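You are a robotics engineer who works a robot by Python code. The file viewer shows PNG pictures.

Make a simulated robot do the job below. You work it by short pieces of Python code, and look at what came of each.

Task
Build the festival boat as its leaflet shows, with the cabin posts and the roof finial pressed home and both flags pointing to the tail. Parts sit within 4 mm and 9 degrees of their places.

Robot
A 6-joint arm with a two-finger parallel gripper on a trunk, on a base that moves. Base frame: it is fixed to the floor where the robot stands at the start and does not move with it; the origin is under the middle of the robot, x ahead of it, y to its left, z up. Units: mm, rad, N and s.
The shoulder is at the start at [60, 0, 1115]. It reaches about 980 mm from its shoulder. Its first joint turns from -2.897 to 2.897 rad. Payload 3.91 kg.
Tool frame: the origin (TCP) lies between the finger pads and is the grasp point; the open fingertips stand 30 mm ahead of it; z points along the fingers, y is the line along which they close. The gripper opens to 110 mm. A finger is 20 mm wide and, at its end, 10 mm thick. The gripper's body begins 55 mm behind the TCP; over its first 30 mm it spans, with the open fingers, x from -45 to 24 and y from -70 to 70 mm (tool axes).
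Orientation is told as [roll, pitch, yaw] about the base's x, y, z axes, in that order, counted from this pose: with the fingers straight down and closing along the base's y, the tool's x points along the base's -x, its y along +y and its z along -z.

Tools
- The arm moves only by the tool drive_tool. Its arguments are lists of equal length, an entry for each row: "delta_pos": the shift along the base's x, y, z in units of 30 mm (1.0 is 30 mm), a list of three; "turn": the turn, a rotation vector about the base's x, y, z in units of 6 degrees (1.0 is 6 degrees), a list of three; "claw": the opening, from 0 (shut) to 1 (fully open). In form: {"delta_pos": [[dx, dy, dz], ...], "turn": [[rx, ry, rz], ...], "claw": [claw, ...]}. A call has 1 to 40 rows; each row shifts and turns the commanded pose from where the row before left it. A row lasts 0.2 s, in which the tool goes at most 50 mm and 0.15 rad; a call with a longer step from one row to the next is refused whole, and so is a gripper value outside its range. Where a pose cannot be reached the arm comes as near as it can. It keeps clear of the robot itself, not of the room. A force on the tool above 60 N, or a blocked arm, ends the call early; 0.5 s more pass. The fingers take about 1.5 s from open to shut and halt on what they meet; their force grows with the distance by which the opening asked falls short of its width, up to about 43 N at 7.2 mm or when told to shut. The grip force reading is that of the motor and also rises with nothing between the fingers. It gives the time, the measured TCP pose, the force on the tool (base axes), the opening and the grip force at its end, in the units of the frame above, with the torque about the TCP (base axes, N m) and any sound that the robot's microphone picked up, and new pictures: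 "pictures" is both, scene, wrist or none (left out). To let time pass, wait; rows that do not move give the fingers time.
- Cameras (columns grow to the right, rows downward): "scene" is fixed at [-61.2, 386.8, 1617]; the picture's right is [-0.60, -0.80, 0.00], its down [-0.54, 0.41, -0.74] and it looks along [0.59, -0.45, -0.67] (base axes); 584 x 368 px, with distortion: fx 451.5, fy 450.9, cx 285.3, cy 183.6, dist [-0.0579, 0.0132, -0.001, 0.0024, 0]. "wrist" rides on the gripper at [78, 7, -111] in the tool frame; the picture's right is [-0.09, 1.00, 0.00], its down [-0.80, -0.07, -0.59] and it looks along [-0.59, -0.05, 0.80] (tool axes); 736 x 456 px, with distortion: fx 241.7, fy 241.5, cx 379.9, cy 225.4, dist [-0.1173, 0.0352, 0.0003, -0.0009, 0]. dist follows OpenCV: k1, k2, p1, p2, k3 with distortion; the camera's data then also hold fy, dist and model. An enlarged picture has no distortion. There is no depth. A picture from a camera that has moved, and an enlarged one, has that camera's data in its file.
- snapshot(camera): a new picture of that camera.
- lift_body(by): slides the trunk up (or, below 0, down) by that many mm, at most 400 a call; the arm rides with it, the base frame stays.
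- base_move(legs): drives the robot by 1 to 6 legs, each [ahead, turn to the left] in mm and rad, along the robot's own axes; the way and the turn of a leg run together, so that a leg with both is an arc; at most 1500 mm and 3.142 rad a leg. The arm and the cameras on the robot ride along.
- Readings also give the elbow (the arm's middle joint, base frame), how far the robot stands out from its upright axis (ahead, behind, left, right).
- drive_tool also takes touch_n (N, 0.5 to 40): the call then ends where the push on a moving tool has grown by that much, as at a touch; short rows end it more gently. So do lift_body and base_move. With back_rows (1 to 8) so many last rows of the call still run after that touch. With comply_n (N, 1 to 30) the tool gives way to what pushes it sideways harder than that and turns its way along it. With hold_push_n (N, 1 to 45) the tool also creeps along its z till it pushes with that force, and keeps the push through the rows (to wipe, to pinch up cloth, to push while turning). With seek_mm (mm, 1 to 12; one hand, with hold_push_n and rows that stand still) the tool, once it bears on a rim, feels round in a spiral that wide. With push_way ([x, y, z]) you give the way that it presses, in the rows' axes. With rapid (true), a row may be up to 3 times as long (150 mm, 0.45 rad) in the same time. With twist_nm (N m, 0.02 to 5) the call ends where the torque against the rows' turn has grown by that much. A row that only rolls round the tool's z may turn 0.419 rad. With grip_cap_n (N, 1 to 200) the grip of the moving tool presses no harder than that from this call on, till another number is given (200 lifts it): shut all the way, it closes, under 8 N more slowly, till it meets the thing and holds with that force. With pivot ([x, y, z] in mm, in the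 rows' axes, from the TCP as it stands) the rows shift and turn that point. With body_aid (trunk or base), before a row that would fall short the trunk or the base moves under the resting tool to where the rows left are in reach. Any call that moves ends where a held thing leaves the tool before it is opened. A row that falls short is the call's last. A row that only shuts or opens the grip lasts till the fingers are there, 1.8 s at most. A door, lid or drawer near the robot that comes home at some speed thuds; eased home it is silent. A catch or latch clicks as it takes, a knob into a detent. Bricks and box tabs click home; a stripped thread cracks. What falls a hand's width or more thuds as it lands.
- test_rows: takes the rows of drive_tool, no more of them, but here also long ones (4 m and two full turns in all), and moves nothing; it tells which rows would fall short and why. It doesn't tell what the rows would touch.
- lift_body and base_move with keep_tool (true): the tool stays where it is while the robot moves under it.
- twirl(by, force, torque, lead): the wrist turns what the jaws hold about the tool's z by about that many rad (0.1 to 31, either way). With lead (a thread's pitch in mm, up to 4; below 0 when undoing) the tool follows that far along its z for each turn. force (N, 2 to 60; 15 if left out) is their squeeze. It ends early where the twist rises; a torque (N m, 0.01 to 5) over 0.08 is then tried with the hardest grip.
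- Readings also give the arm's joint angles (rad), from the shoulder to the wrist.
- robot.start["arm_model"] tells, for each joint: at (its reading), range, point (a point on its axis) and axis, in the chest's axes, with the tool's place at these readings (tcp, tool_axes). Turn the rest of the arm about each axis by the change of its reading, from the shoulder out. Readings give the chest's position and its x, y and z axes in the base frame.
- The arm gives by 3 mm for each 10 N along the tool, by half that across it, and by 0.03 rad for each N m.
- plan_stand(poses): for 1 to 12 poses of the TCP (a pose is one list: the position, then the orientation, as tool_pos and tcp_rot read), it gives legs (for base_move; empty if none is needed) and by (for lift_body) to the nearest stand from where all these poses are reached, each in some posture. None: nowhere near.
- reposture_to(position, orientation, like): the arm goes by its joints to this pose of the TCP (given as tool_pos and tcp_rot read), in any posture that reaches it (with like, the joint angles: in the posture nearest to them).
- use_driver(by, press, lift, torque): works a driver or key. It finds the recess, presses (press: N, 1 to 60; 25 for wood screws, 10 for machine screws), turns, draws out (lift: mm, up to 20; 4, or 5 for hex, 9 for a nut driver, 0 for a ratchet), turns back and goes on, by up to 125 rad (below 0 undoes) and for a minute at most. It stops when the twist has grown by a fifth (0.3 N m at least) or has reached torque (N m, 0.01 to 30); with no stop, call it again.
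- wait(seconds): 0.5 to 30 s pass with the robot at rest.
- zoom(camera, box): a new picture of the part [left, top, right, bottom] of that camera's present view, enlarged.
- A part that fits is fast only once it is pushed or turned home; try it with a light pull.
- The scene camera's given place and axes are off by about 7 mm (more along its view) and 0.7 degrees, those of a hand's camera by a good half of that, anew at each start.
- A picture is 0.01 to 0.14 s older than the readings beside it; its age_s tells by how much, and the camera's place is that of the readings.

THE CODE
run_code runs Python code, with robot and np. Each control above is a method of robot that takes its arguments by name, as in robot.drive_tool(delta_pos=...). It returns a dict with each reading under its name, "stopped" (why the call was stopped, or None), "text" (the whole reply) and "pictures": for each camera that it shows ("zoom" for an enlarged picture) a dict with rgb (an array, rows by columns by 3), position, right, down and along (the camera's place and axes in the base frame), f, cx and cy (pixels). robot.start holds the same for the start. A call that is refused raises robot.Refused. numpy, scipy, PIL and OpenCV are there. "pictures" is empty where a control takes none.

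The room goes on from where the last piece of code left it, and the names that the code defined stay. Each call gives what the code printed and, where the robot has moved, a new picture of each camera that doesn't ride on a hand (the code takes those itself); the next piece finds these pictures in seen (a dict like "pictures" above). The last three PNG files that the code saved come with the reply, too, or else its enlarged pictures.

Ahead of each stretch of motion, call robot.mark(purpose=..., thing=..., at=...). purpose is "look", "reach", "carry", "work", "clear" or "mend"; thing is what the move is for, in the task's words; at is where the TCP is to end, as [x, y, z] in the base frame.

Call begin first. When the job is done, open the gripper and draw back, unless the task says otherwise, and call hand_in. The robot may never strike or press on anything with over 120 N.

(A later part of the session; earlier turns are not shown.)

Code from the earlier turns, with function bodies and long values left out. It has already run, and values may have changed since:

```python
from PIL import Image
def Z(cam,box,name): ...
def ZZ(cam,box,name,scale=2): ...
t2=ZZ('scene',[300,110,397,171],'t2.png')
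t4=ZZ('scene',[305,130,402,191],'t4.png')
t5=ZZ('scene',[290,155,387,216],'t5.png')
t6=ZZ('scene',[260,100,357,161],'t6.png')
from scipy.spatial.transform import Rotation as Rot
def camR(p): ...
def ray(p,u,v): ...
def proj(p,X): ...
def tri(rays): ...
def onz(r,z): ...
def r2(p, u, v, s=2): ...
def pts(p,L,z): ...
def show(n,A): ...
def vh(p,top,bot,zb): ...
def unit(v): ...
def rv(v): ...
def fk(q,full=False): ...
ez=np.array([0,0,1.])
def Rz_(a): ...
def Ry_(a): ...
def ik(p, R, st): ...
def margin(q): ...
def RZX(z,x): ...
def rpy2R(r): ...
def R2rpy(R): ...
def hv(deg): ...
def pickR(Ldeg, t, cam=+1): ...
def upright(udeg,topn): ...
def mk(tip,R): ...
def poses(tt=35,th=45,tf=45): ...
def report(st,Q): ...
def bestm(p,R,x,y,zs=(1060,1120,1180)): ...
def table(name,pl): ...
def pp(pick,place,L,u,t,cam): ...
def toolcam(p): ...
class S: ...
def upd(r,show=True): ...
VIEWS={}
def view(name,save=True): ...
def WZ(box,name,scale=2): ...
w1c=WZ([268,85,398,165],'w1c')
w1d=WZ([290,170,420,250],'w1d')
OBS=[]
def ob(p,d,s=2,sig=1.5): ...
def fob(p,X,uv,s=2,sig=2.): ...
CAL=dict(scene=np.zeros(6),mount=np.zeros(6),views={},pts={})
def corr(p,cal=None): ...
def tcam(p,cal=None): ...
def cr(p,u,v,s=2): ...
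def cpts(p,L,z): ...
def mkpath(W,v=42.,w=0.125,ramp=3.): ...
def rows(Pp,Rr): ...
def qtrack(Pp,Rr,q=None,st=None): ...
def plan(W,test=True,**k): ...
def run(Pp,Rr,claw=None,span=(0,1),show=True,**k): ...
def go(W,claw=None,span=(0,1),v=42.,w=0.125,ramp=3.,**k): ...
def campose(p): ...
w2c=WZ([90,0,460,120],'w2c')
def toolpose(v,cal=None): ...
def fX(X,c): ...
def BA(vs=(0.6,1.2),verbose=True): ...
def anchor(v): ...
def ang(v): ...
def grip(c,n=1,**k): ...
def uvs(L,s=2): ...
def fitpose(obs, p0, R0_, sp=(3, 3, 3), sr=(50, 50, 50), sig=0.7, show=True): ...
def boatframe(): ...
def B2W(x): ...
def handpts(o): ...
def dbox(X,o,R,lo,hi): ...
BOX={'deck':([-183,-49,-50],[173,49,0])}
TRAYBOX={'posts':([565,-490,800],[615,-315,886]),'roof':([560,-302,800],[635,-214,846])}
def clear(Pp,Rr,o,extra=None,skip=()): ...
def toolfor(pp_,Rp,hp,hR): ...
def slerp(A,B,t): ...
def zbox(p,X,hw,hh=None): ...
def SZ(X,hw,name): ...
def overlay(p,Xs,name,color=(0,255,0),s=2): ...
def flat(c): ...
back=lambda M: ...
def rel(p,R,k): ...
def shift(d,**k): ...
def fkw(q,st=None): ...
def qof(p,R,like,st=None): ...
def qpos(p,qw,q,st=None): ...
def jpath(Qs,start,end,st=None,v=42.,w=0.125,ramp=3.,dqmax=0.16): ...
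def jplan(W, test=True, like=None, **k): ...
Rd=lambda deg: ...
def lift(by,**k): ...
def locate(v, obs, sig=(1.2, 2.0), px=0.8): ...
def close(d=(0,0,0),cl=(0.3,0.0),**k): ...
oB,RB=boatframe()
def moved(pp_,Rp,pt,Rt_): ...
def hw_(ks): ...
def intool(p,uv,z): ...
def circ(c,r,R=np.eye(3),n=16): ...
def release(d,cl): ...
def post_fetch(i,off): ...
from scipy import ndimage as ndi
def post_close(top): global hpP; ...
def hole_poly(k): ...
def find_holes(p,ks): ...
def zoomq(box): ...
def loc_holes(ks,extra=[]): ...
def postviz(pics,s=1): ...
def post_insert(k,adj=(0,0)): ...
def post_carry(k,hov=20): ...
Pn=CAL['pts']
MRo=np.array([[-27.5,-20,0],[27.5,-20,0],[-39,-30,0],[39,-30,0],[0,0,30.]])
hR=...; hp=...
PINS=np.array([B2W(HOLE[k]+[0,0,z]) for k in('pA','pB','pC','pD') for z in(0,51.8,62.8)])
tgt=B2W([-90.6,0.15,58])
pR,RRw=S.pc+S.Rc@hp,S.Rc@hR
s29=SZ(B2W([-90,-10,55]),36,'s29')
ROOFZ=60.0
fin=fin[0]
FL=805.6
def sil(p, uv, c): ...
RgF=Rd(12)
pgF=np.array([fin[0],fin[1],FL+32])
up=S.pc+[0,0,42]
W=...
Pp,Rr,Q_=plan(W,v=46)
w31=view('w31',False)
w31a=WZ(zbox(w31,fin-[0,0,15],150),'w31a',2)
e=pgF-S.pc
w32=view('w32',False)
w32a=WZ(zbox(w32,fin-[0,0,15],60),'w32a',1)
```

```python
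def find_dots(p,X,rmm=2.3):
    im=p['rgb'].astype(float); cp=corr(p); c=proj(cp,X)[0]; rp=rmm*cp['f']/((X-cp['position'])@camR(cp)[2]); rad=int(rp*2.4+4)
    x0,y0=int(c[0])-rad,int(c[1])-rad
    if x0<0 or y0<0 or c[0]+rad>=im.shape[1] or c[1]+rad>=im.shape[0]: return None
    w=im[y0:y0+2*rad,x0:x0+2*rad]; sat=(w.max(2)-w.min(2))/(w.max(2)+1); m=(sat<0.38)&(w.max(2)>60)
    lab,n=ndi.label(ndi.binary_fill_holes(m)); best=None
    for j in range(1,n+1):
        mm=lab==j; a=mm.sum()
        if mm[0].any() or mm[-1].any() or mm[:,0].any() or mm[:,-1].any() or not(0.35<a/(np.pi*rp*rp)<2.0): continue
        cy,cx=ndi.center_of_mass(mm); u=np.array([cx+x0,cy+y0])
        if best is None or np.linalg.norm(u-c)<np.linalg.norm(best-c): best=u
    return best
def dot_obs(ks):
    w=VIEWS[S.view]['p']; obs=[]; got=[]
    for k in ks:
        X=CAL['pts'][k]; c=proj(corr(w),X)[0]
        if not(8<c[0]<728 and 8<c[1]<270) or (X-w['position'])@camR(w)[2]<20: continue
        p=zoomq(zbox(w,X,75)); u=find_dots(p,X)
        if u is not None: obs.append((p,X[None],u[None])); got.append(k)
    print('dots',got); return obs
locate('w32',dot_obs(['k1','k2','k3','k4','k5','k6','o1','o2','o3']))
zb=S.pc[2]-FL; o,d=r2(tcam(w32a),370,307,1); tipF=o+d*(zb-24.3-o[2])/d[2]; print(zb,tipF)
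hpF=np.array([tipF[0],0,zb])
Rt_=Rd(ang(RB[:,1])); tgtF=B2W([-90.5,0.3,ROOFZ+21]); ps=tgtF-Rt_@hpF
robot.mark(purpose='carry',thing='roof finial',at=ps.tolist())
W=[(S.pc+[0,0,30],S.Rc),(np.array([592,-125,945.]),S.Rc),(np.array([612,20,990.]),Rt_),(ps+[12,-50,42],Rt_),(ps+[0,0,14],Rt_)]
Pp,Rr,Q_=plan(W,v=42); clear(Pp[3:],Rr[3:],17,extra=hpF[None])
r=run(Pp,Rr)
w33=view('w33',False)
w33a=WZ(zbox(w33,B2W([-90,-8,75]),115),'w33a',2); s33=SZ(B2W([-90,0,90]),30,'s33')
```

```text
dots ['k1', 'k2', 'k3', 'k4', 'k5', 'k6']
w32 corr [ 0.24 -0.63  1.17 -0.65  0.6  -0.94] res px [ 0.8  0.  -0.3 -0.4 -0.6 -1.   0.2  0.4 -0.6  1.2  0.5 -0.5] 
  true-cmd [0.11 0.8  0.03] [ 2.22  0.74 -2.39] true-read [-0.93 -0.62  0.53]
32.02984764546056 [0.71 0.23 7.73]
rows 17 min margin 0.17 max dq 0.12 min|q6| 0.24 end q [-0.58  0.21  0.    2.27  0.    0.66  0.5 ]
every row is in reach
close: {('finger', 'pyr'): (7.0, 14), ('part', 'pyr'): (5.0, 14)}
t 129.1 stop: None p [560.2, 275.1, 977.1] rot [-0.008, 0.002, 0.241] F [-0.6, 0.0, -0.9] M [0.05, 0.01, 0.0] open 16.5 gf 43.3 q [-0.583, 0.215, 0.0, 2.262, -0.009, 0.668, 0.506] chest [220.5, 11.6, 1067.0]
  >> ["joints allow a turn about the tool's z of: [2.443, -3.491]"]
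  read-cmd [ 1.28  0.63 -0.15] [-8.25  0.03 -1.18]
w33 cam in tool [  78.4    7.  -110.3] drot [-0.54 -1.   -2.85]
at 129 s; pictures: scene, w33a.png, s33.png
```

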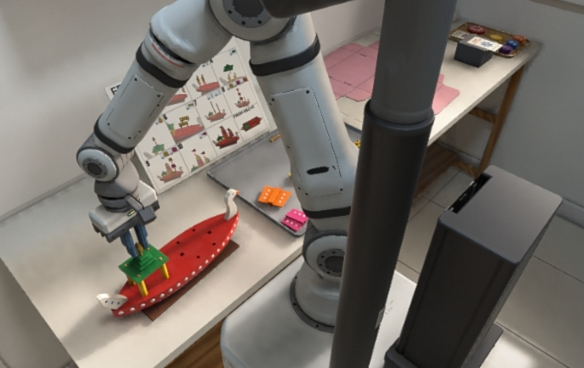

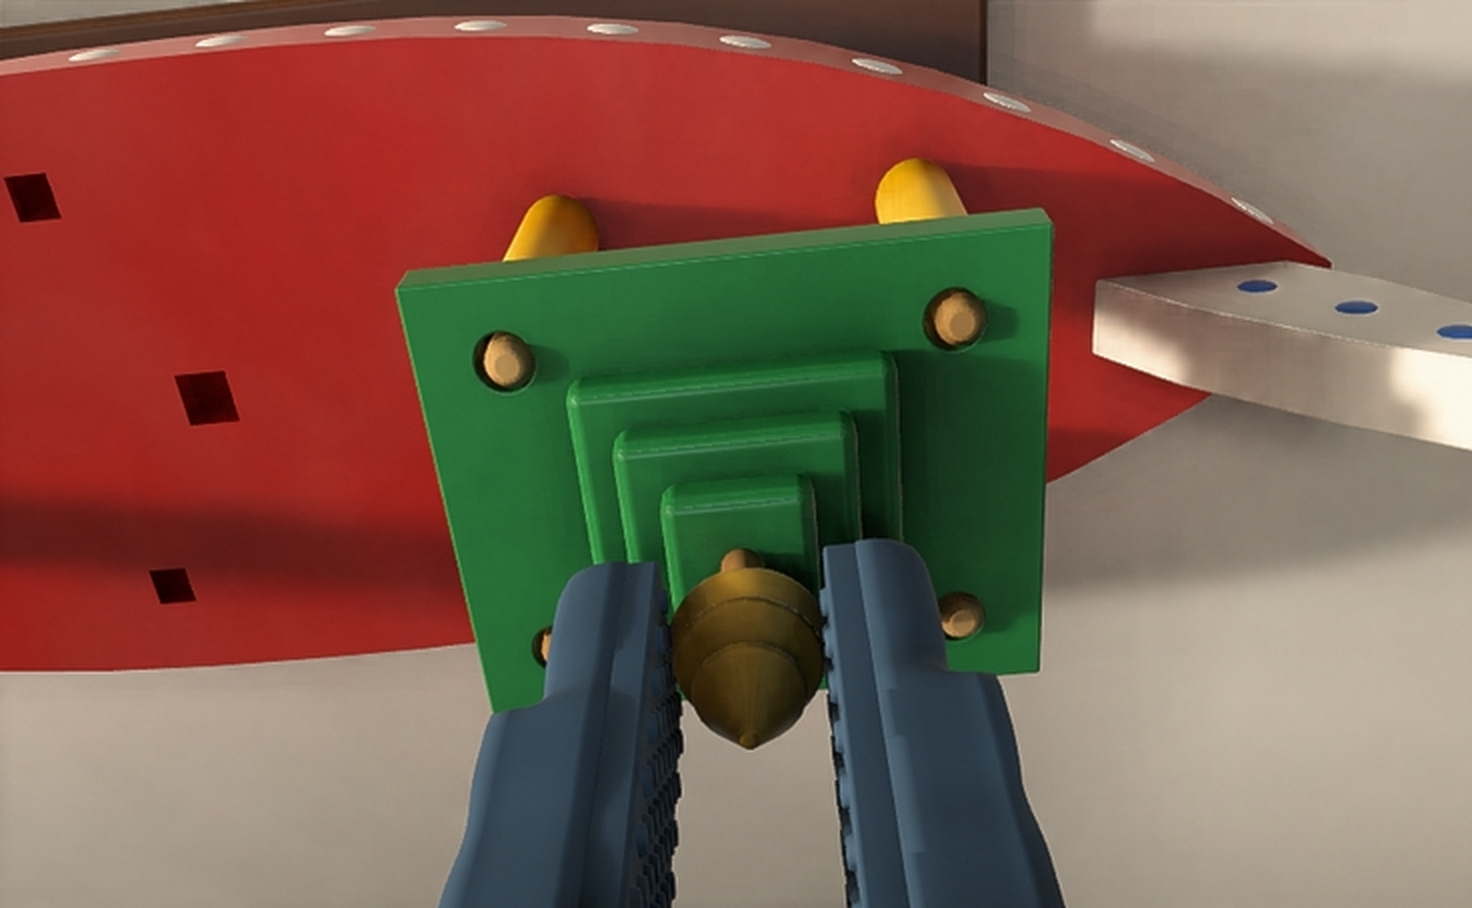

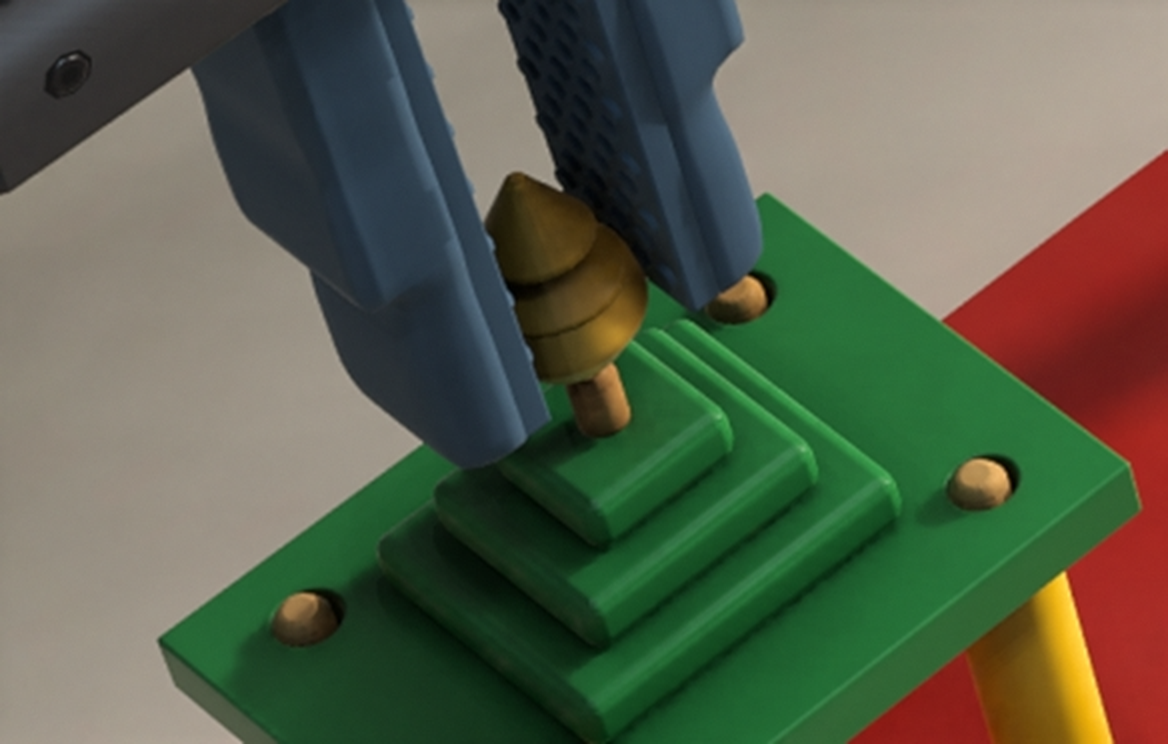

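```python
loc_holes(['m1','r1','r3','m2','r2','r4'])
C4=np.array([[-38.8,-29.8,0],[38.8,-29.8,0],[-38.8,29.8,0],[38.8,29.8,0]])
pRf,RRf=fitpose([(corr(w33a),np.vstack([C4[:3],MRo[:2]]),uvs([(1053,223),(398,288),(1039,671),(955,319),(504,361)])),(corr(s33),C4[[1,2,3]],uvs([(1129,463),(159,641),(766,193)]))],B2W([-90.5,0,ROOFZ]),RB,sr=(5,5,20))
pin=pRf+RRf@[0,0,21]; print('pin foot',(pin-oB)@RB, 'scene',(onz(cr(s33,605,417),pin[2])-oB)@RB)
tp=tri([cr(w33a,749,741),cr(s33,517,178)]); print('tip tri',(tp[0]-oB)@RB,tp[1],'tip model',(S.pc+S.Rc@(hpF-[0,0,24.3])-oB)@RB)
f=S.pc+S.Rc@hpF; e=(f-pin)@RB; print('foot-pin',e)
```

```text
found ['m1', 'r1', 'r3', 'm2', 'r2', 'r4']
w33 corr [-0.15 -0.18 -0.81 -0.27 -0.23  0.91] res px [ 0.1 -0.5 -0.7 -0.3  0.   0.1 -0.   0.2  0.1 -0.2  0.5  0.7] 
  true-cmd [ 0.18  0.45 -0.37] [-6.25  1.15 -2.  ] true-read [-1.1  -0.18 -0.22]
fit d [ 0.28  0.29 -0.23 -2.34 -0.28  0.38] sd [0.06 0.1  0.19 3.25 3.31 1.76] res px [-0.3  0.2 -1.8  0.6  0.3 -0.3  0.5 -0.6  1.4  0.6  0.   1.  -0.4 -0.1  0.6 -0.5]
pin foot [-90.23   0.34  80.77] scene [-89.93   0.81  80.77]
tip tri [-90.91   0.74 118.56] [0.02, 0.02] tip model [-90.85   0.56 118.93]
foot-pin [-0.48  0.16 13.86]
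at 129 s; pictures: 282_zoom.png, 283_zoom.png, 284_zoom.png
```

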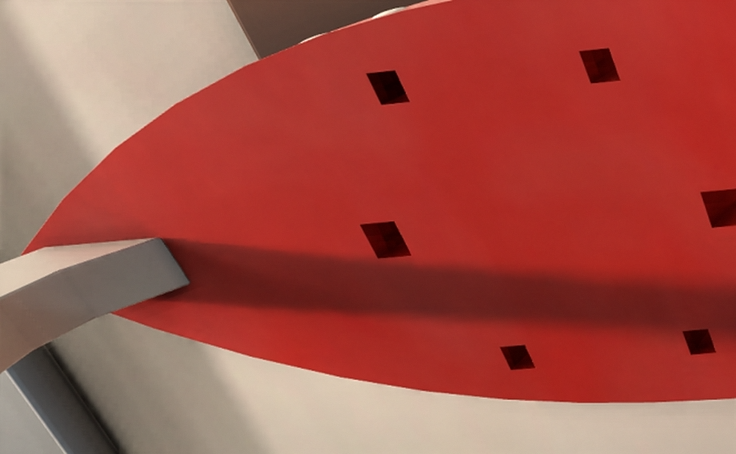

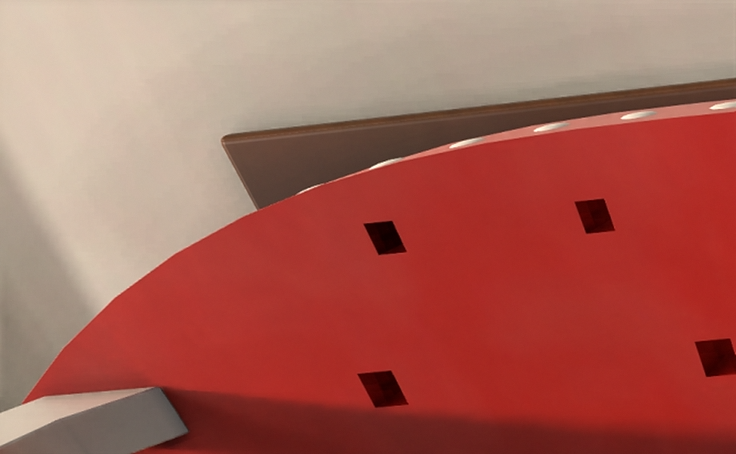

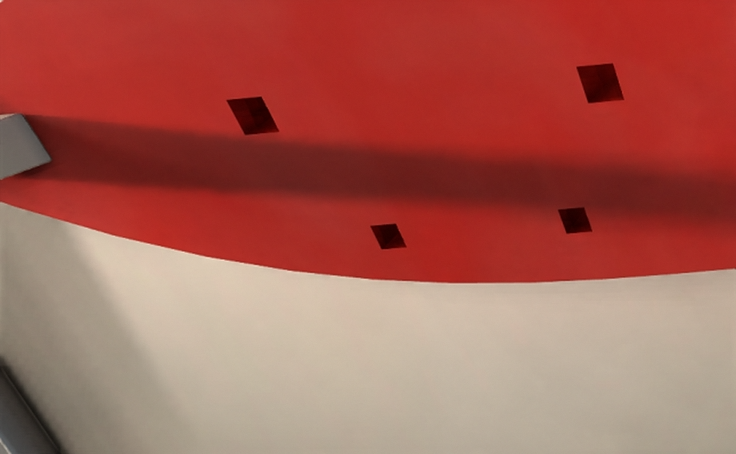

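```python
d1=RB@np.array([0.35,0,0]); z0=S.p[2]
r=go([(S.pc+d1+[0,0,-3],S.Rc),(S.pc+d1+[0,0,-13.9-4.5],S.Rc)],v=3,ramp=2,touch_n=15); print('sank',z0-S.p[2])
s34=SZ(B2W([-90,0,90]),30,'s34'); overlay(s34,[np.array([pin+[0,0,24.3]])],'s34',s=1)
```

```text
t 131.0 stop: None p [559.6, 275.3, 965.2] rot [-0.005, -0.002, 0.239] F [-0.1, -0.4, 14.8] M [-0.04, -0.03, -0.03] open 16.5 gf 43.3 q [-0.585, 0.241, 0.0, 2.272, -0.009, 0.63, 0.508] chest [219.3, 10.7, 1066.2]
  >> ["joints allow a turn about the tool's z of: [2.443, -3.491]", 'heard: snap']
  read-cmd [0.42 0.72 6.72] [ 1.86 -4.29 -1.17]
sank 11.899999999999977
at 131 s; pictures: scene, s34.png
```

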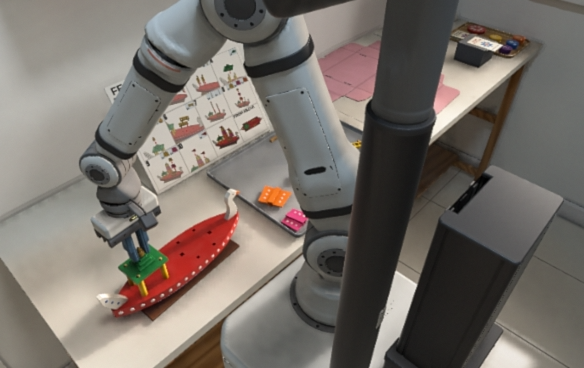

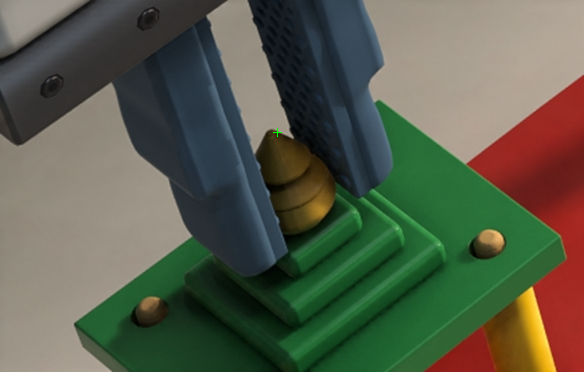

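```python
BOX['fin']=([-100,-10,80],[-81,10,106])
def frame(o,u): u=unit(np.array([u[0],u[1],0.])); return np.array(o,float),np.stack([np.cross(ez,u),ez,u],1)   # x along the boat, y = upper face, z = up when built
PART={}
# rails: top-face corners (bottom bar ends, top bar ends)
a=cpts(t2,[(196,263),(274,277),(208,424),(124,410)],FL+7.5); b=cpts(w1d,[(638,488),(583,428),(858,279),(906,344)],FL+7.5); print('rail1',a.tolist(),b.tolist())
PART['rail1']=frame((b[1]+b[2])/2-[0,0,3.75],np.cross(b[3]-b[0]+b[2]-b[1],ez))
a=cpts(t2,[(496,423),(750,381),(779,427),(521,471)],FL+7.5); print('rail2',a.tolist())
PART['rail2']=frame((a[0]+a[1])/2-[0,0,3.75],np.cross(a[2]-a[3]+a[1]-a[0],ez))
Pn=CAL['pts']
for n,k,Ln in(('orange','o',60),('pink1','k',50),('pink2','q',50),('yel1','y',40),('yel2','z',40)):
    D=np.array([Pn[k+str(i)] for i in range(1,7)]); u=D[2]+D[5]-D[0]-D[3]
    if n=='pink2': u=-u
    o,R=frame(D.mean(0),u); o[2]=FL+6.5; PART[n]=(o,R); print(n,o,round(ang(u),1),np.round((D-o)@R,1).tolist())
a=cpts(t6,[(128,482),(568,211),(653,157),(700,133)],FL+10); print('mastL',a.tolist()); PART['mastL']=frame(a[2]-[0,0,5],a[0]-a[2])
PART['mastS']=frame([529.4,-199.5,FL+5],[534.6-529.4,-233.9+199.5])
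a=cpts(t4,[(226,415),(270,439),(213,483),(165,457)],FL+13); PART['flag1']=frame((a[0]+a[1])/2-[0,0,6.5],a[2]+a[3]-a[0]-a[1])
a=cpts(w1c,[(293,261),(371,249),(406,390),(334,400)],FL+13); print(a.tolist()); PART['flag2']=frame((a[0]+a[1])/2-[0,0,6.5],a[2]+a[3]-a[0]-a[1])
for k,(o,R) in PART.items(): print(k,o,round(ang(R[:,2]),1))
def grasp(name,s,t,depth,x=0,cam=-1):
    o,R=PART[name]; Rg=pickR(ang(R[:,2]),t,cam); tip=o+R@[x,0,s]; tip[2]=depth+10*np.sin(np.radians(t)); return tip-30*Rg[:,2],Rg
def chk(name,s,t,depth,places,z):
    pg,Rg=grasp(name,s,t,depth); o,R=PART[name]; hp_,hR_=Rg.T@(o-pg),Rg.T@R; st=S.st[:3]+(z,); out=[]
    for p,R_ in [(pg,Rg)]+[toolfor(B2W(x),RB,hp_,hR_) for x in places]:
        c=ik(p,R_,st)
        if not c: out.append('none'); continue
        q=qof(p,R_,np.array([0,1,0,2,0,1,0]),st); out.append('%s m%.2f'%(np.round(q[4:],1),margin(q)))
    print(' ',name,' | '.join(out))
for z in (1067,1176):
    print(z)
    chk('rail1',12,20,FL+1,[(41,-33,0),(41,33,0)],z); chk('rail2',12,20,FL+1,[(41,-33,0),(41,33,0)],z)
    chk('mastL',60,20,FL+1,[(0,0,0),(0,0,30)],z); chk('mastS',60,20,FL+1,[(83,0,0)],z)
    for n in('orange','pink2','yel2'): chk(n,0,22,FL+9,[(0,0,65),(0,0,240)],z)
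    for n in('pink1','yel1'): chk(n,0,22,FL+9,[(83,0,60),(83,0,175)],z)
    chk('flag1',12,25,FL+1,[(0,0,210)],z); chk('flag2',12,25,FL+1,[(83,0,145)],z)
Image.new('RGB',(8,8)).save('n.png')
```

```text
rail1 [[798.6554280005573, -383.67895978004464, 813.1], [781.8323832619047, -395.57784283250936, 813.1], [743.9222023655113, -341.2016598367714, 813.1], [760.9473612575076, -328.3488895071769, 813.1]] [[799.8641355169691, -384.53781847309523, 813.0999999999999], [785.5507513350306, -395.6175235260979, 813.1000000000001], [746.8939368035236, -339.3655133197158, 813.1], [761.3333228833122, -329.22190256919345, 813.1]]
rail2 [[701.20714334332, -398.3210350159247, 813.1], [675.8637307545063, -460.9408808705893, 813.1], [657.7180815612344, -453.0309516801323, 813.1], [682.9667291926479, -389.8124661996405, 813.1]]
orange [ 640.9  -107.19  812.1 ] 122.1 [[21.2, 0.9, -15.0], [21.2, 0.8, -0.0], [21.2, 0.8, 15.1], [-21.2, 0.9, -15.1], [-21.2, 0.9, -0.0], [-21.2, 0.7, 15.0]]
pink1 [ 543.56 -100.93  812.1 ] 20.7 [[-18.5, 1.2, -12.5], [-18.5, 1.2, -0.1], [-18.5, 0.9, 12.5], [18.5, 1.2, -12.4], [18.5, 1.1, 0.1], [18.5, 1.1, 12.5]]
pink2 [ 682.   -351.11  812.1 ] -82.9 [[-18.5, 0.7, 12.6], [-18.4, 0.8, -0.1], [-18.5, 0.9, -12.6], [18.5, 0.8, 12.5], [18.5, 0.8, 0.1], [18.4, 0.7, -12.5]]
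yel1 [ 667.75 -207.69  812.1 ] 79.3 [[15.0, 1.0, -10.0], [15.1, 1.0, 0.0], [15.0, 0.9, 10.0], [-15.0, 0.9, -10.1], [-15.0, 1.0, -0.0], [-15.0, 0.9, 10.0]]
yel2 [ 797.69 -442.64  812.1 ] 3.1 [[-15.1, 0.4, -9.8], [-15.1, 0.3, 0.3], [-15.0, 0.8, 9.8], [15.2, 0.5, -10.1], [15.0, 0.4, -0.0], [15.1, 0.6, 9.8]]
mastL [[845.741148556151, -243.63846763415023, 815.6], [874.410145703926, -409.3564692052948, 815.6], [881.034152532149, -444.543958368245, 815.6], [882.5225779079141, -462.5001663971187, 815.6]]
[[568.5488606375526, -480.83586814036045, 818.6], [565.8814089437279, -467.3180805923628, 818.6], [587.9572619622134, -464.50104948643747, 818.6], [590.3718827010239, -477.33342645133155, 818.6]]
rail1 [ 766.22 -367.49  809.35] 34.7
rail2 [ 688.54 -429.63  809.35] 158.1
orange [ 640.9  -107.19  812.1 ] 122.1
pink1 [ 543.56 -100.93  812.1 ] 20.7
pink2 [ 682.   -351.11  812.1 ] -82.9
yel1 [ 667.75 -207.69  812.1 ] 79.3
yel2 [ 797.69 -442.64  812.1 ] 3.1
mastL [ 881.03 -444.54  810.6 ] 100.0
mastS [ 529.4 -199.5  810.6] -81.4
flag1 [ 651.77 -293.1   812.1 ] 99.7
flag2 [ 567.22 -474.08  812.1 ] 8.2
1067
  rail1 [-0.4  1.   2.2] m0.77 | [0.1 1.6 0. ] m0.40 | [0.1 1.8 0. ] m0.24
  rail2 [ 0.6  0.3 -1.1] m0.73 | [0.1 1.6 0. ] m0.40 | [0.1 1.8 0. ] m0.24
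  mastL [-0.4  0.7  1.2] m0.87 | [0.2 1.8 0.1] m0.25 | [0.2 1.8 0.1] m0.20
  mastS [ 0.3  0.7 -2.9] m0.14 | [0.  1.7 0. ] m0.26
  orange [ 1.2 -0.3 -0.4] m0.08 | [0.1 1.8 0.1] m0.26 | [0.2 2.1 0.1] m-0.06
  pink2 [ 0.2  1.1 -2.7] m0.32 | [0.1 1.8 0.1] m0.26 | [0.2 2.1 0.1] m-0.06
  yel2 [-0.2  1.5  2.5] m0.16 | [0.1 1.8 0.1] m0.26 | [0.2 2.1 0.1] m-0.06
  pink1 [-0.4  0.6  2.9] m0.09 | [0.  1.7 0. ] m0.27 | [0.  1.9 0. ] m0.07
  yel1 [-0.9  0.5  2.3] m0.41 | [0.  1.7 0. ] m0.27 | [0.  1.9 0. ] m0.07
  flag1 [ 1.6 -0.3 -0.7] m0.35 | [0.2 2.  0.1] m0.02
  flag2 [-0.4  1.   2.4] m0.60 | [0.  1.8 0. ] m0.16
1176
  rail1 [-0.4  0.9  2.3] m0.72 | [0.1 1.5 0. ] m0.51 | [0.1 1.7 0. ] m0.34
  rail2 [ 1.2  0.2 -1.7] m0.80 | [0.1 1.5 0. ] m0.51 | [0.1 1.7 0. ] m0.34
  mastL [-0.5  0.6  1.3] m0.79 | [0.2 1.6 0.1] m0.38 | [0.2 1.7 0.1] m0.35
  mastS [ 0.3  0.5 -3. ] m0.04 | [0.  1.6 0. ] m0.39
  orange [ 0.7 -0.5  0.2] m0.16 | [0.1 1.6 0.1] m0.39 | [0.2 1.9 0.1] m0.15
  pink2 [ 0.3  0.9 -2.7] m0.28 | [0.1 1.6 0.1] m0.39 | [0.2 1.9 0.1] m0.15
  yel2 [-0.2  1.5  2.5] m-0.13 | [0.1 1.6 0.1] m0.39 | [0.2 1.9 0.1] m0.15
  pink1 [ 2.5 -0.4  0. ] m0.27 | [0.  1.6 0. ] m0.41 | [0.  1.7 0. ] m0.26
  yel1 [ 1.8 -0.4 -0.4] m0.47 | [0.  1.6 0. ] m0.41 | [0.  1.7 0. ] m0.26
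  flag1 [ 1.  -0.4 -0.2] m0.42 | [0.2 1.8 0.1] m0.24
  flag2 [-0.5  0.9  2.5] m0.53 | [0.  1.7 0. ] m0.35
at 131 s; pictures: n.png
```

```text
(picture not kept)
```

```python
def noimg(): Image.new('RGB',(8,8)).save('n.png')
pg,Rg=grasp('rail1',11.5,20,FL+0.8); pre=pg-16*Rg[:,2]
robot.mark(purpose='clear',thing='roof finial',at=(S.pc+[0,0,45]).tolist())
release([0,0,6],0.28)
up=S.pc+[0,0,36]
W=[(up,S.Rc),(np.array([610,170,1015.]),0.15),(np.array([730,-160,965.]),0.65),(pre-45*Rg[:,2],Rg),(pre,Rg)]
Pp,Rr,Q_=jplan(W,v=46,like=(3,np.array([.7,1,0,1.4,-0.4,1,2.2]))); clear(Pp[2:],Rr[2:],84)
robot.mark(purpose='reach',thing='rail',at=pg.tolist())
r=run(Pp,Rr,claw=0.76,span=(0.3,0.8))
w35=view('w35',False); w35a=WZ(zbox(w35,PART['rail1'][0]+[4,3,0],125),'w35a',2)
s35=SZ(B2W([-90,0,60]),45,'s35'); overlay(s35,[np.array([pin+[0,0,24.3]])],'s35',s=1)
```

```text
t 131.9 stop: None p [559.0, 277.3, 965.1] rot [-0.005, -0.002, 0.239] F [-0.2, 0.5, 0.4] M [-0.05, 0.03, 0.0] open 30.8 gf 0.0 q [-0.585, 0.237, 0.0, 2.274, -0.01, 0.632, 0.51] chest [220.1, 10.9, 1065.7]
rows 28 min margin 0.29 min|q6| 0.64 end q [ 0.69  0.98  0.    1.31 -0.37  1.04  2.22]
every row is in reach
close: {('finger', 'fin'): (25.1, 2), ('finger', 'table'): (15.4, 26)}
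t 138.0 stop: None p [788.6, -350.7, 852.7] rot [-0.002, -0.353, -2.544] F [0.0, 0.8, 0.1] M [-0.02, 0.02, 0.01] open 84.0 gf 0.1 q [0.684, 0.981, 0.0, 1.3, -0.37, 1.049, 2.229] chest [220.2, 10.9, 1065.8]
  >> ["joints allow a turn about the tool's z of: [0.698, -5.236]"]
  read-cmd [-0.02  1.3  -0.35] [-0.68  4.31 -8.33]
w35 cam in tool [  77.75    7.56 -112.  ] drot [ 0.45 -3.43 -2.59]
at 138 s; pictures: scene, w35a.png, s35.png
```

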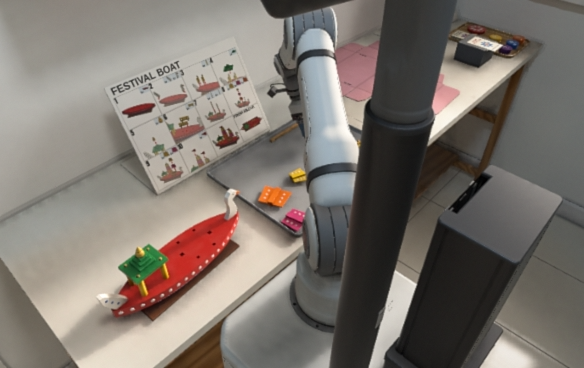

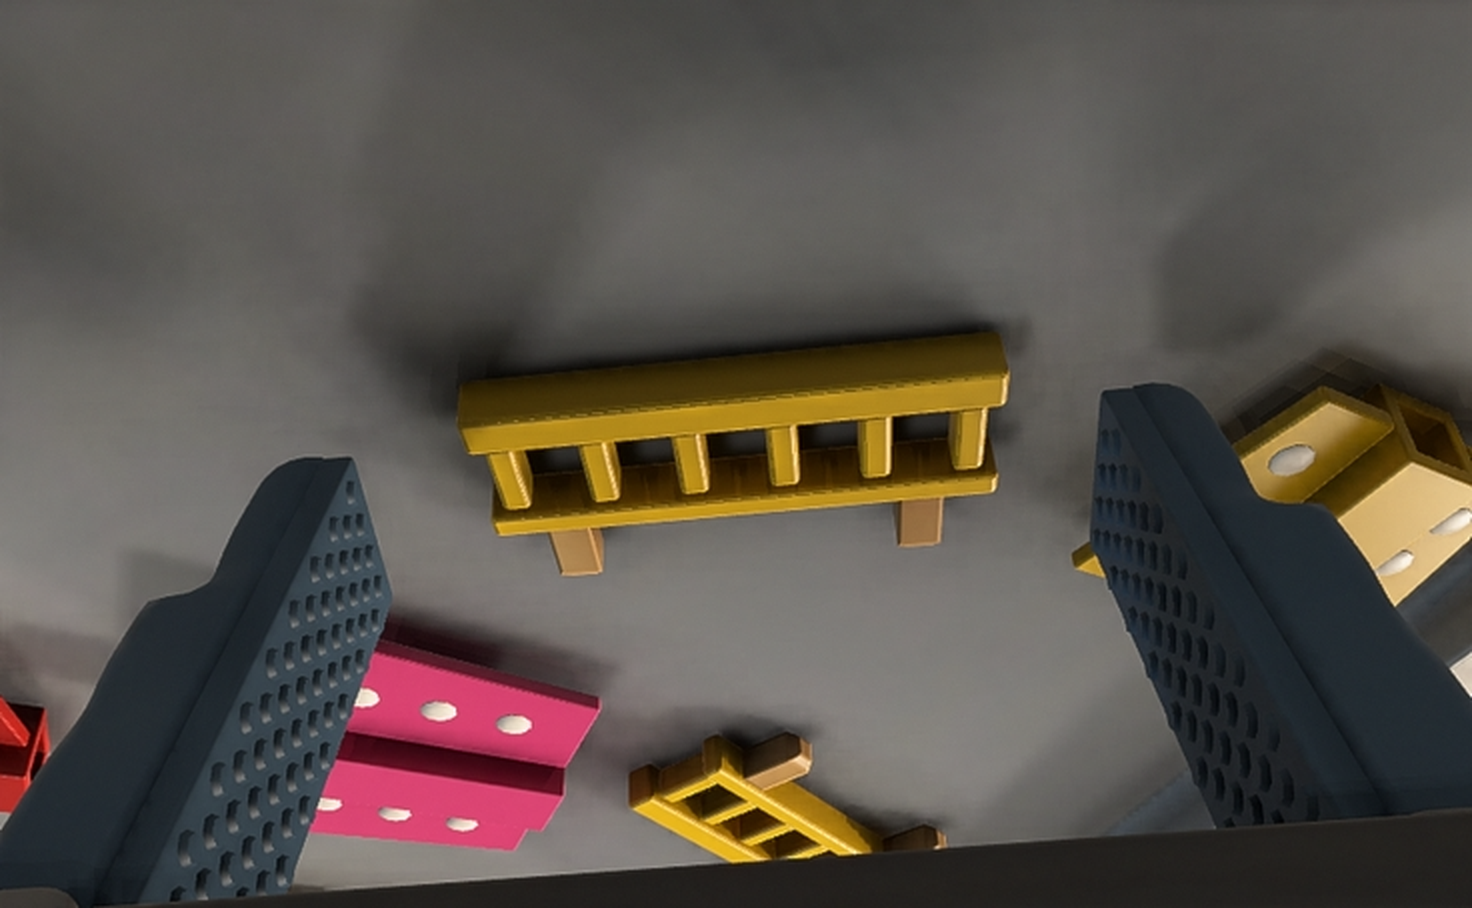

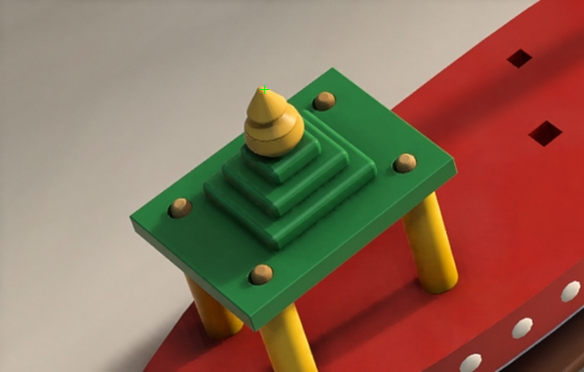

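```python
dd={'q4':(514,724),'q5':(438,711),'q1':(462,823),'q2':(394,814),'z6':(1291,459),'z3':(1452,521),'z2':(1395,562)}
ob(w35a,dd); locate('w35',[(w35a,np.array([Pn[k] for k in dd]),uvs(list(dd.values())))])
for a_,b_,c_ in(((461,428),(284,577),(124,410)),((1007,374),(52,722),(196,263)),((496,535),(229,488),(208,424))): print(tri([cr(w35a,*a_),cr(w2c,*b_),cr(t2,*c_)]))
zt=FL+7.6
A=cpts(w35a,[(461,428),(1007,374),(470,454),(1006,405),(496,535),(996,491)],zt); Pg=cpts(w35a,[(562,575),(601,572),(900,546),(939,543)],zt-0.9)
o,R=frame((A[4]+A[5])/2-[0,0,3.8],np.cross(A[0]-A[1]+A[2]-A[3]+A[4]-A[5],ez)); print(o,ang(R[:,2])); print((A-o)@R,(Pg-o)@R)
PART['rail1']=(o,R); MRL=(A-o)@R; MRP=(Pg-o)@R; noimg()
```

```text
w35 corr [-0.34  0.95  2.14  0.64  0.24  1.58] res px [-0.7  0.8  0.5  0.4  0.6  0.6  0.3 -0.6  0.5  0.7 -0.8  1.  -0.4 -2.6] 
  true-cmd [-1.64 -0.37  0.42] [-3.5   4.02 -6.26] true-read [-1.62 -1.66  0.76]
(array([ 761.93, -329.69,  811.8 ]), [0.42, 0.42, 0.37])
(array([ 800.49, -385.2 ,  811.54]), [0.16, 0.23, 0.13])
(array([ 745.02, -341.68,  811.98]), [0.33, 0.28, 0.45])
[ 765.45 -368.41  809.4 ] 34.83363407574317
[[ 32.94   3.8   20.43]
 [-33.26   3.8   20.79]
 [ 33.     3.8   15.84]
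 [-33.55   3.8   15.64]
 [ 33.49   3.8    0.08]
 [-33.49   3.8   -0.08]] [[ 26.66   2.9  -10.8 ]
 [ 21.08   2.9  -10.89]
 [-21.11   2.9  -10.92]
 [-26.54   2.9  -11.01]]
at 138 s; pictures: n.png
```

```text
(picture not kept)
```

```python
zt=812.3
A=cpts(w35a,[(461,428),(1007,374),(470,454),(1006,405),(496,535),(996,491)],zt); Pg=cpts(w35a,[(562,575),(601,572),(900,546),(939,543)],zt-0.7)
o,R=frame((A[4]+A[5])/2-[0,0,3.5],np.cross(A[0]-A[1]+A[2]-A[3]+A[4]-A[5],ez)); PART['rail1']=(o,R); MRL=(A-o)@R; MRP=(Pg-o)@R
pg,Rg=grasp('rail1',12,20,805.7)
def approach(pg,Rg,claw,g=0.75,**k):
    e=pg-S.pc; ax=Rg[:,2]; e=ax*(e@ax)+g*(e-ax*(e@ax))
    return go([(S.pc+e,slerp(S.Rc,Rg,g))],claw=claw,v=6,ramp=1.5,touch_n=3,**k)
r=approach(pg,Rg,0.70)
close((0,0,0),(0.62,0.0))
w36=view('w36',False); w36a=WZ(zbox(w36,o+[4,3,0],125),'w36a',2); overlay(w36a,[A,Pg],'w36a')
```

```text
t 139.5 stop: None p [783.3, -355.1, 837.1] rot [0.001, -0.35, -2.529] F [-0.3, -0.2, -0.2] M [0.0, -0.01, -0.03] open 76.5 gf 0.1 q [0.693, 1.0, 0.0, 1.312, -0.379, 1.012, 2.227] chest [220.2, 10.8, 1065.8]
  >> ["joints allow a turn about the tool's z of: [0.698, -5.236]"]
  read-cmd [ 0.62  1.01 -0.23] [-0.43 -0.77  7.22]
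t 140.6 stop: None p [783.5, -355.1, 837.4] rot [0.001, -0.352, -2.529] F [0.3, -0.6, 0.8] M [0.01, -0.01, 0.02] open 66.8 gf 42.8 q [0.691, 1.0, 0.0, 1.312, -0.379, 1.014, 2.225] chest [220.2, 10.8, 1065.8]
w36 cam in tool [  80.82    7.24 -110.  ] drot [-0.36  1.95 -0.41]
at 141 s; pictures: scene, w36a.png
```

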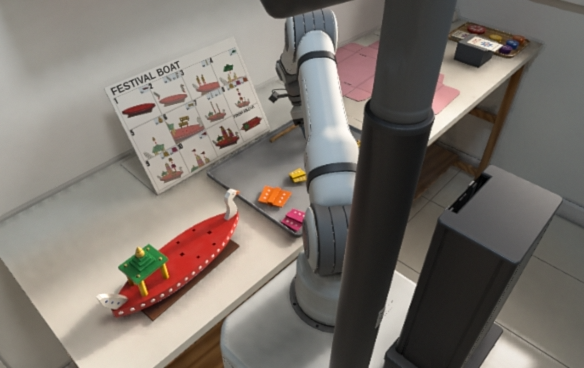

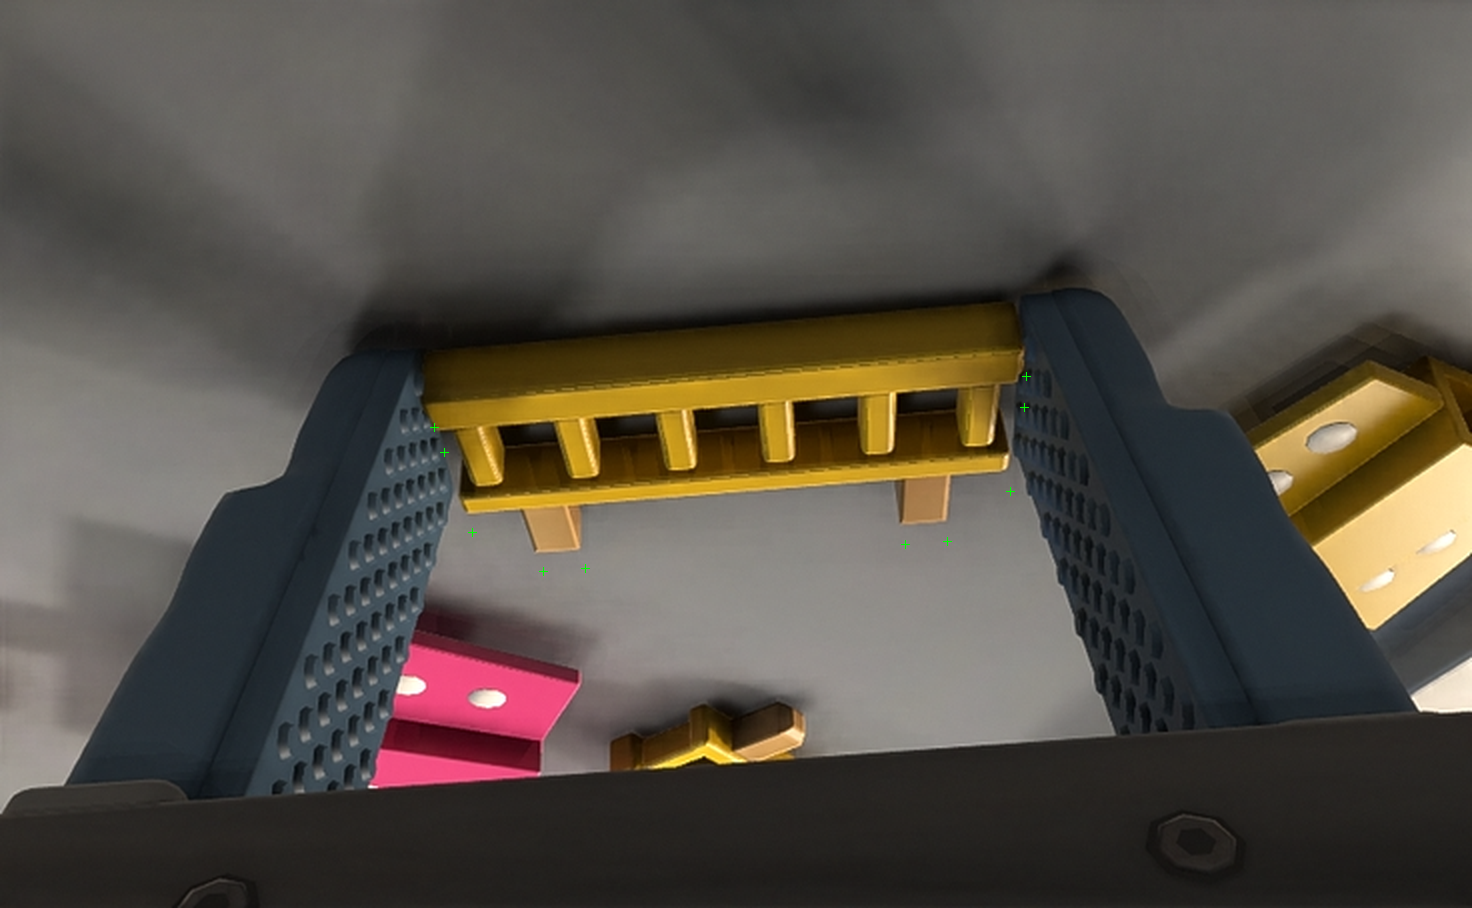

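```python
MRa=np.vstack([MRL,MRP])
hp,hR=fitpose([(tcam(w36a),MRa,uvs([(428,402),(1021,351),(440,429),(1019,381),(467,512),(1007,468),(535,552),(579,549),(902,523),(947,520)]))],S.Rc.T@(o-S.pc),S.Rc.T@R,sp=(2,1,2),sr=(10,20,10))
tgt=B2W([41,-33,0]); ps,Rs_=toolfor(tgt,RB,hp,hR)
RLX=np.array([(x,y,z) for x in(-34,-24,0,24,34) for y in(-3.5,3.5) for z in(0,21)]+[(-24,0,-12.5),(24,0,-12.5)])
W=[(S.pc+[-3,0,40],S.Rc),(np.array([745,-190,935.]),0.35),(np.array([660,50,975.]),0.8),(ps+[3,-8,58],Rs_),(ps+ez*18,Rs_)]
Pp,Rr,Q_=jplan(W,v=44); clear(Pp[3:],Rr[3:],67,extra=RLX@hR.T+hp); clear([ps],[Rs_],80)
noimg()
```

```text
fit d [ 0.07  0.07 -1.45  3.48 -3.48  2.  ] sd [0.05 0.18 0.22 4.62 4.27 4.07] res px [-0.1  0.6  1.1 -1.4 -2.1  0.2  1.   0.3 -0.4 -0.5 -0.4  0.7  3.1 -0.4  1.1 -0.4 -0.1  0.3 -3.2  0.4]
rows 29 min margin 0.31 min|q6| 1.01 end q [-0.18  0.9   0.    1.82  0.09  1.64  0.04]
every row is in reach
close: {('part', 'head'): (10.9, 20), ('finger', 'head'): (21.9, 22), ('finger', 'deck'): (21.9, 26), ('body', 'deck'): (22.3, 26), ('part', 'deck'): (5.5, 26)}
close: {('finger', 'deck'): (3.9, 0), ('body', 'deck'): (13.4, 0), ('body', 'roof'): (24.8, 0)}
at 141 s; pictures: scene, n.png
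```

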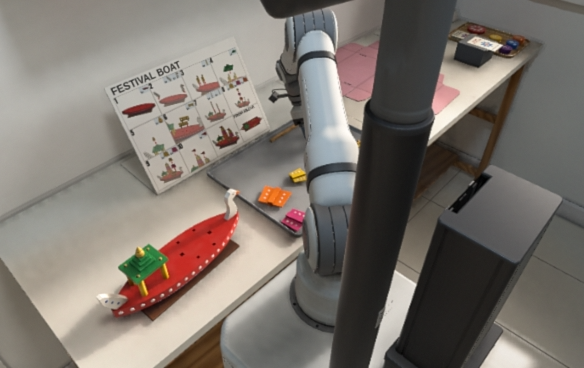

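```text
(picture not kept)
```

```python
W[2]=(np.array([690,75,985.]),0.8)
Pp,Rr,Q_=jplan(W,v=44,test=False); clear(Pp[3:],Rr[3:],67,extra=RLX@hR.T+hp)
robot.mark(purpose='carry',thing='rail',at=ps.tolist())
r=run(Pp,Rr)
w37=view('w37',False); loc_holes(['m1','r3','m2','r4','r1','r2'])
w37a=WZ(zbox(w37,B2W([41,-25,12]),115),'w37a',2); s37=SZ(B2W([41,-33,15]),36,'s37')
def railviz(pics):
    pR,RRw=S.pc+S.Rc@hp,S.Rc@hR; print('rail',(pR-tgt)@RB,'pegs',(np.array([[-24,0,-12.5],[24,0,-12.5]])@RRw.T+pR-tgt)@RB,np.degrees(Rot.from_matrix(RB.T@RRw).as_rotvec()))
    for p,n,M in pics: overlay(p,[M@RRw.T+pR],n)
    return pR,RRw
pR,RRw=railviz([(w37a,'w37a',MRa),(s37,'s37',back(MRa))])
```

```text
rows 30 min margin 0.31 min|q6| 1.01 end q [-0.18  0.9   0.    1.82  0.09  1.64  0.04]
close: {('finger', 'head'): (27.1, 23), ('part', 'head'): (25.7, 22), ('finger', 'deck'): (21.9, 27), ('body', 'deck'): (22.3, 27), ('part', 'deck'): (5.5, 27)}
t 147.2 stop: None p [586.7, 148.8, 890.6] rot [0.017, 1.226, 0.258] F [-0.6, -0.6, 0.6] M [0.0, 0.0, 0.02] open 66.8 gf 42.7 q [-0.18, 0.909, 0.0, 1.808, 0.091, 1.648, 0.033] chest [220.1, 10.9, 1065.8]
  >> ["joints allow a turn about the tool's z of: [2.967, -2.967]"]
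  read-cmd [ 1.48  3.57 -1.17] [3.87 3.17 1.97]
w37 cam in tool [  78.66    5.19 -111.08] drot [ 0.51 -1.83 -0.5 ]
found ['r1']
w37 corr [ 1.2  -6.9  -0.24 -3.55 -0.62  0.46] res px [ 0.2 -1. ] 
  true-cmd [-4.43  2.34  3.6 ] [5.24 6.45 0.33] true-read [-5.91 -1.24  4.77]
rail [-3.47 -3.86 21.74] pegs [[-27.56  -3.93   9.4 ]
 [ 20.44  -3.91   9.08]] [-0.29  0.38  0.02]
at 147 s; pictures: scene, w37a.png, s37.png
```

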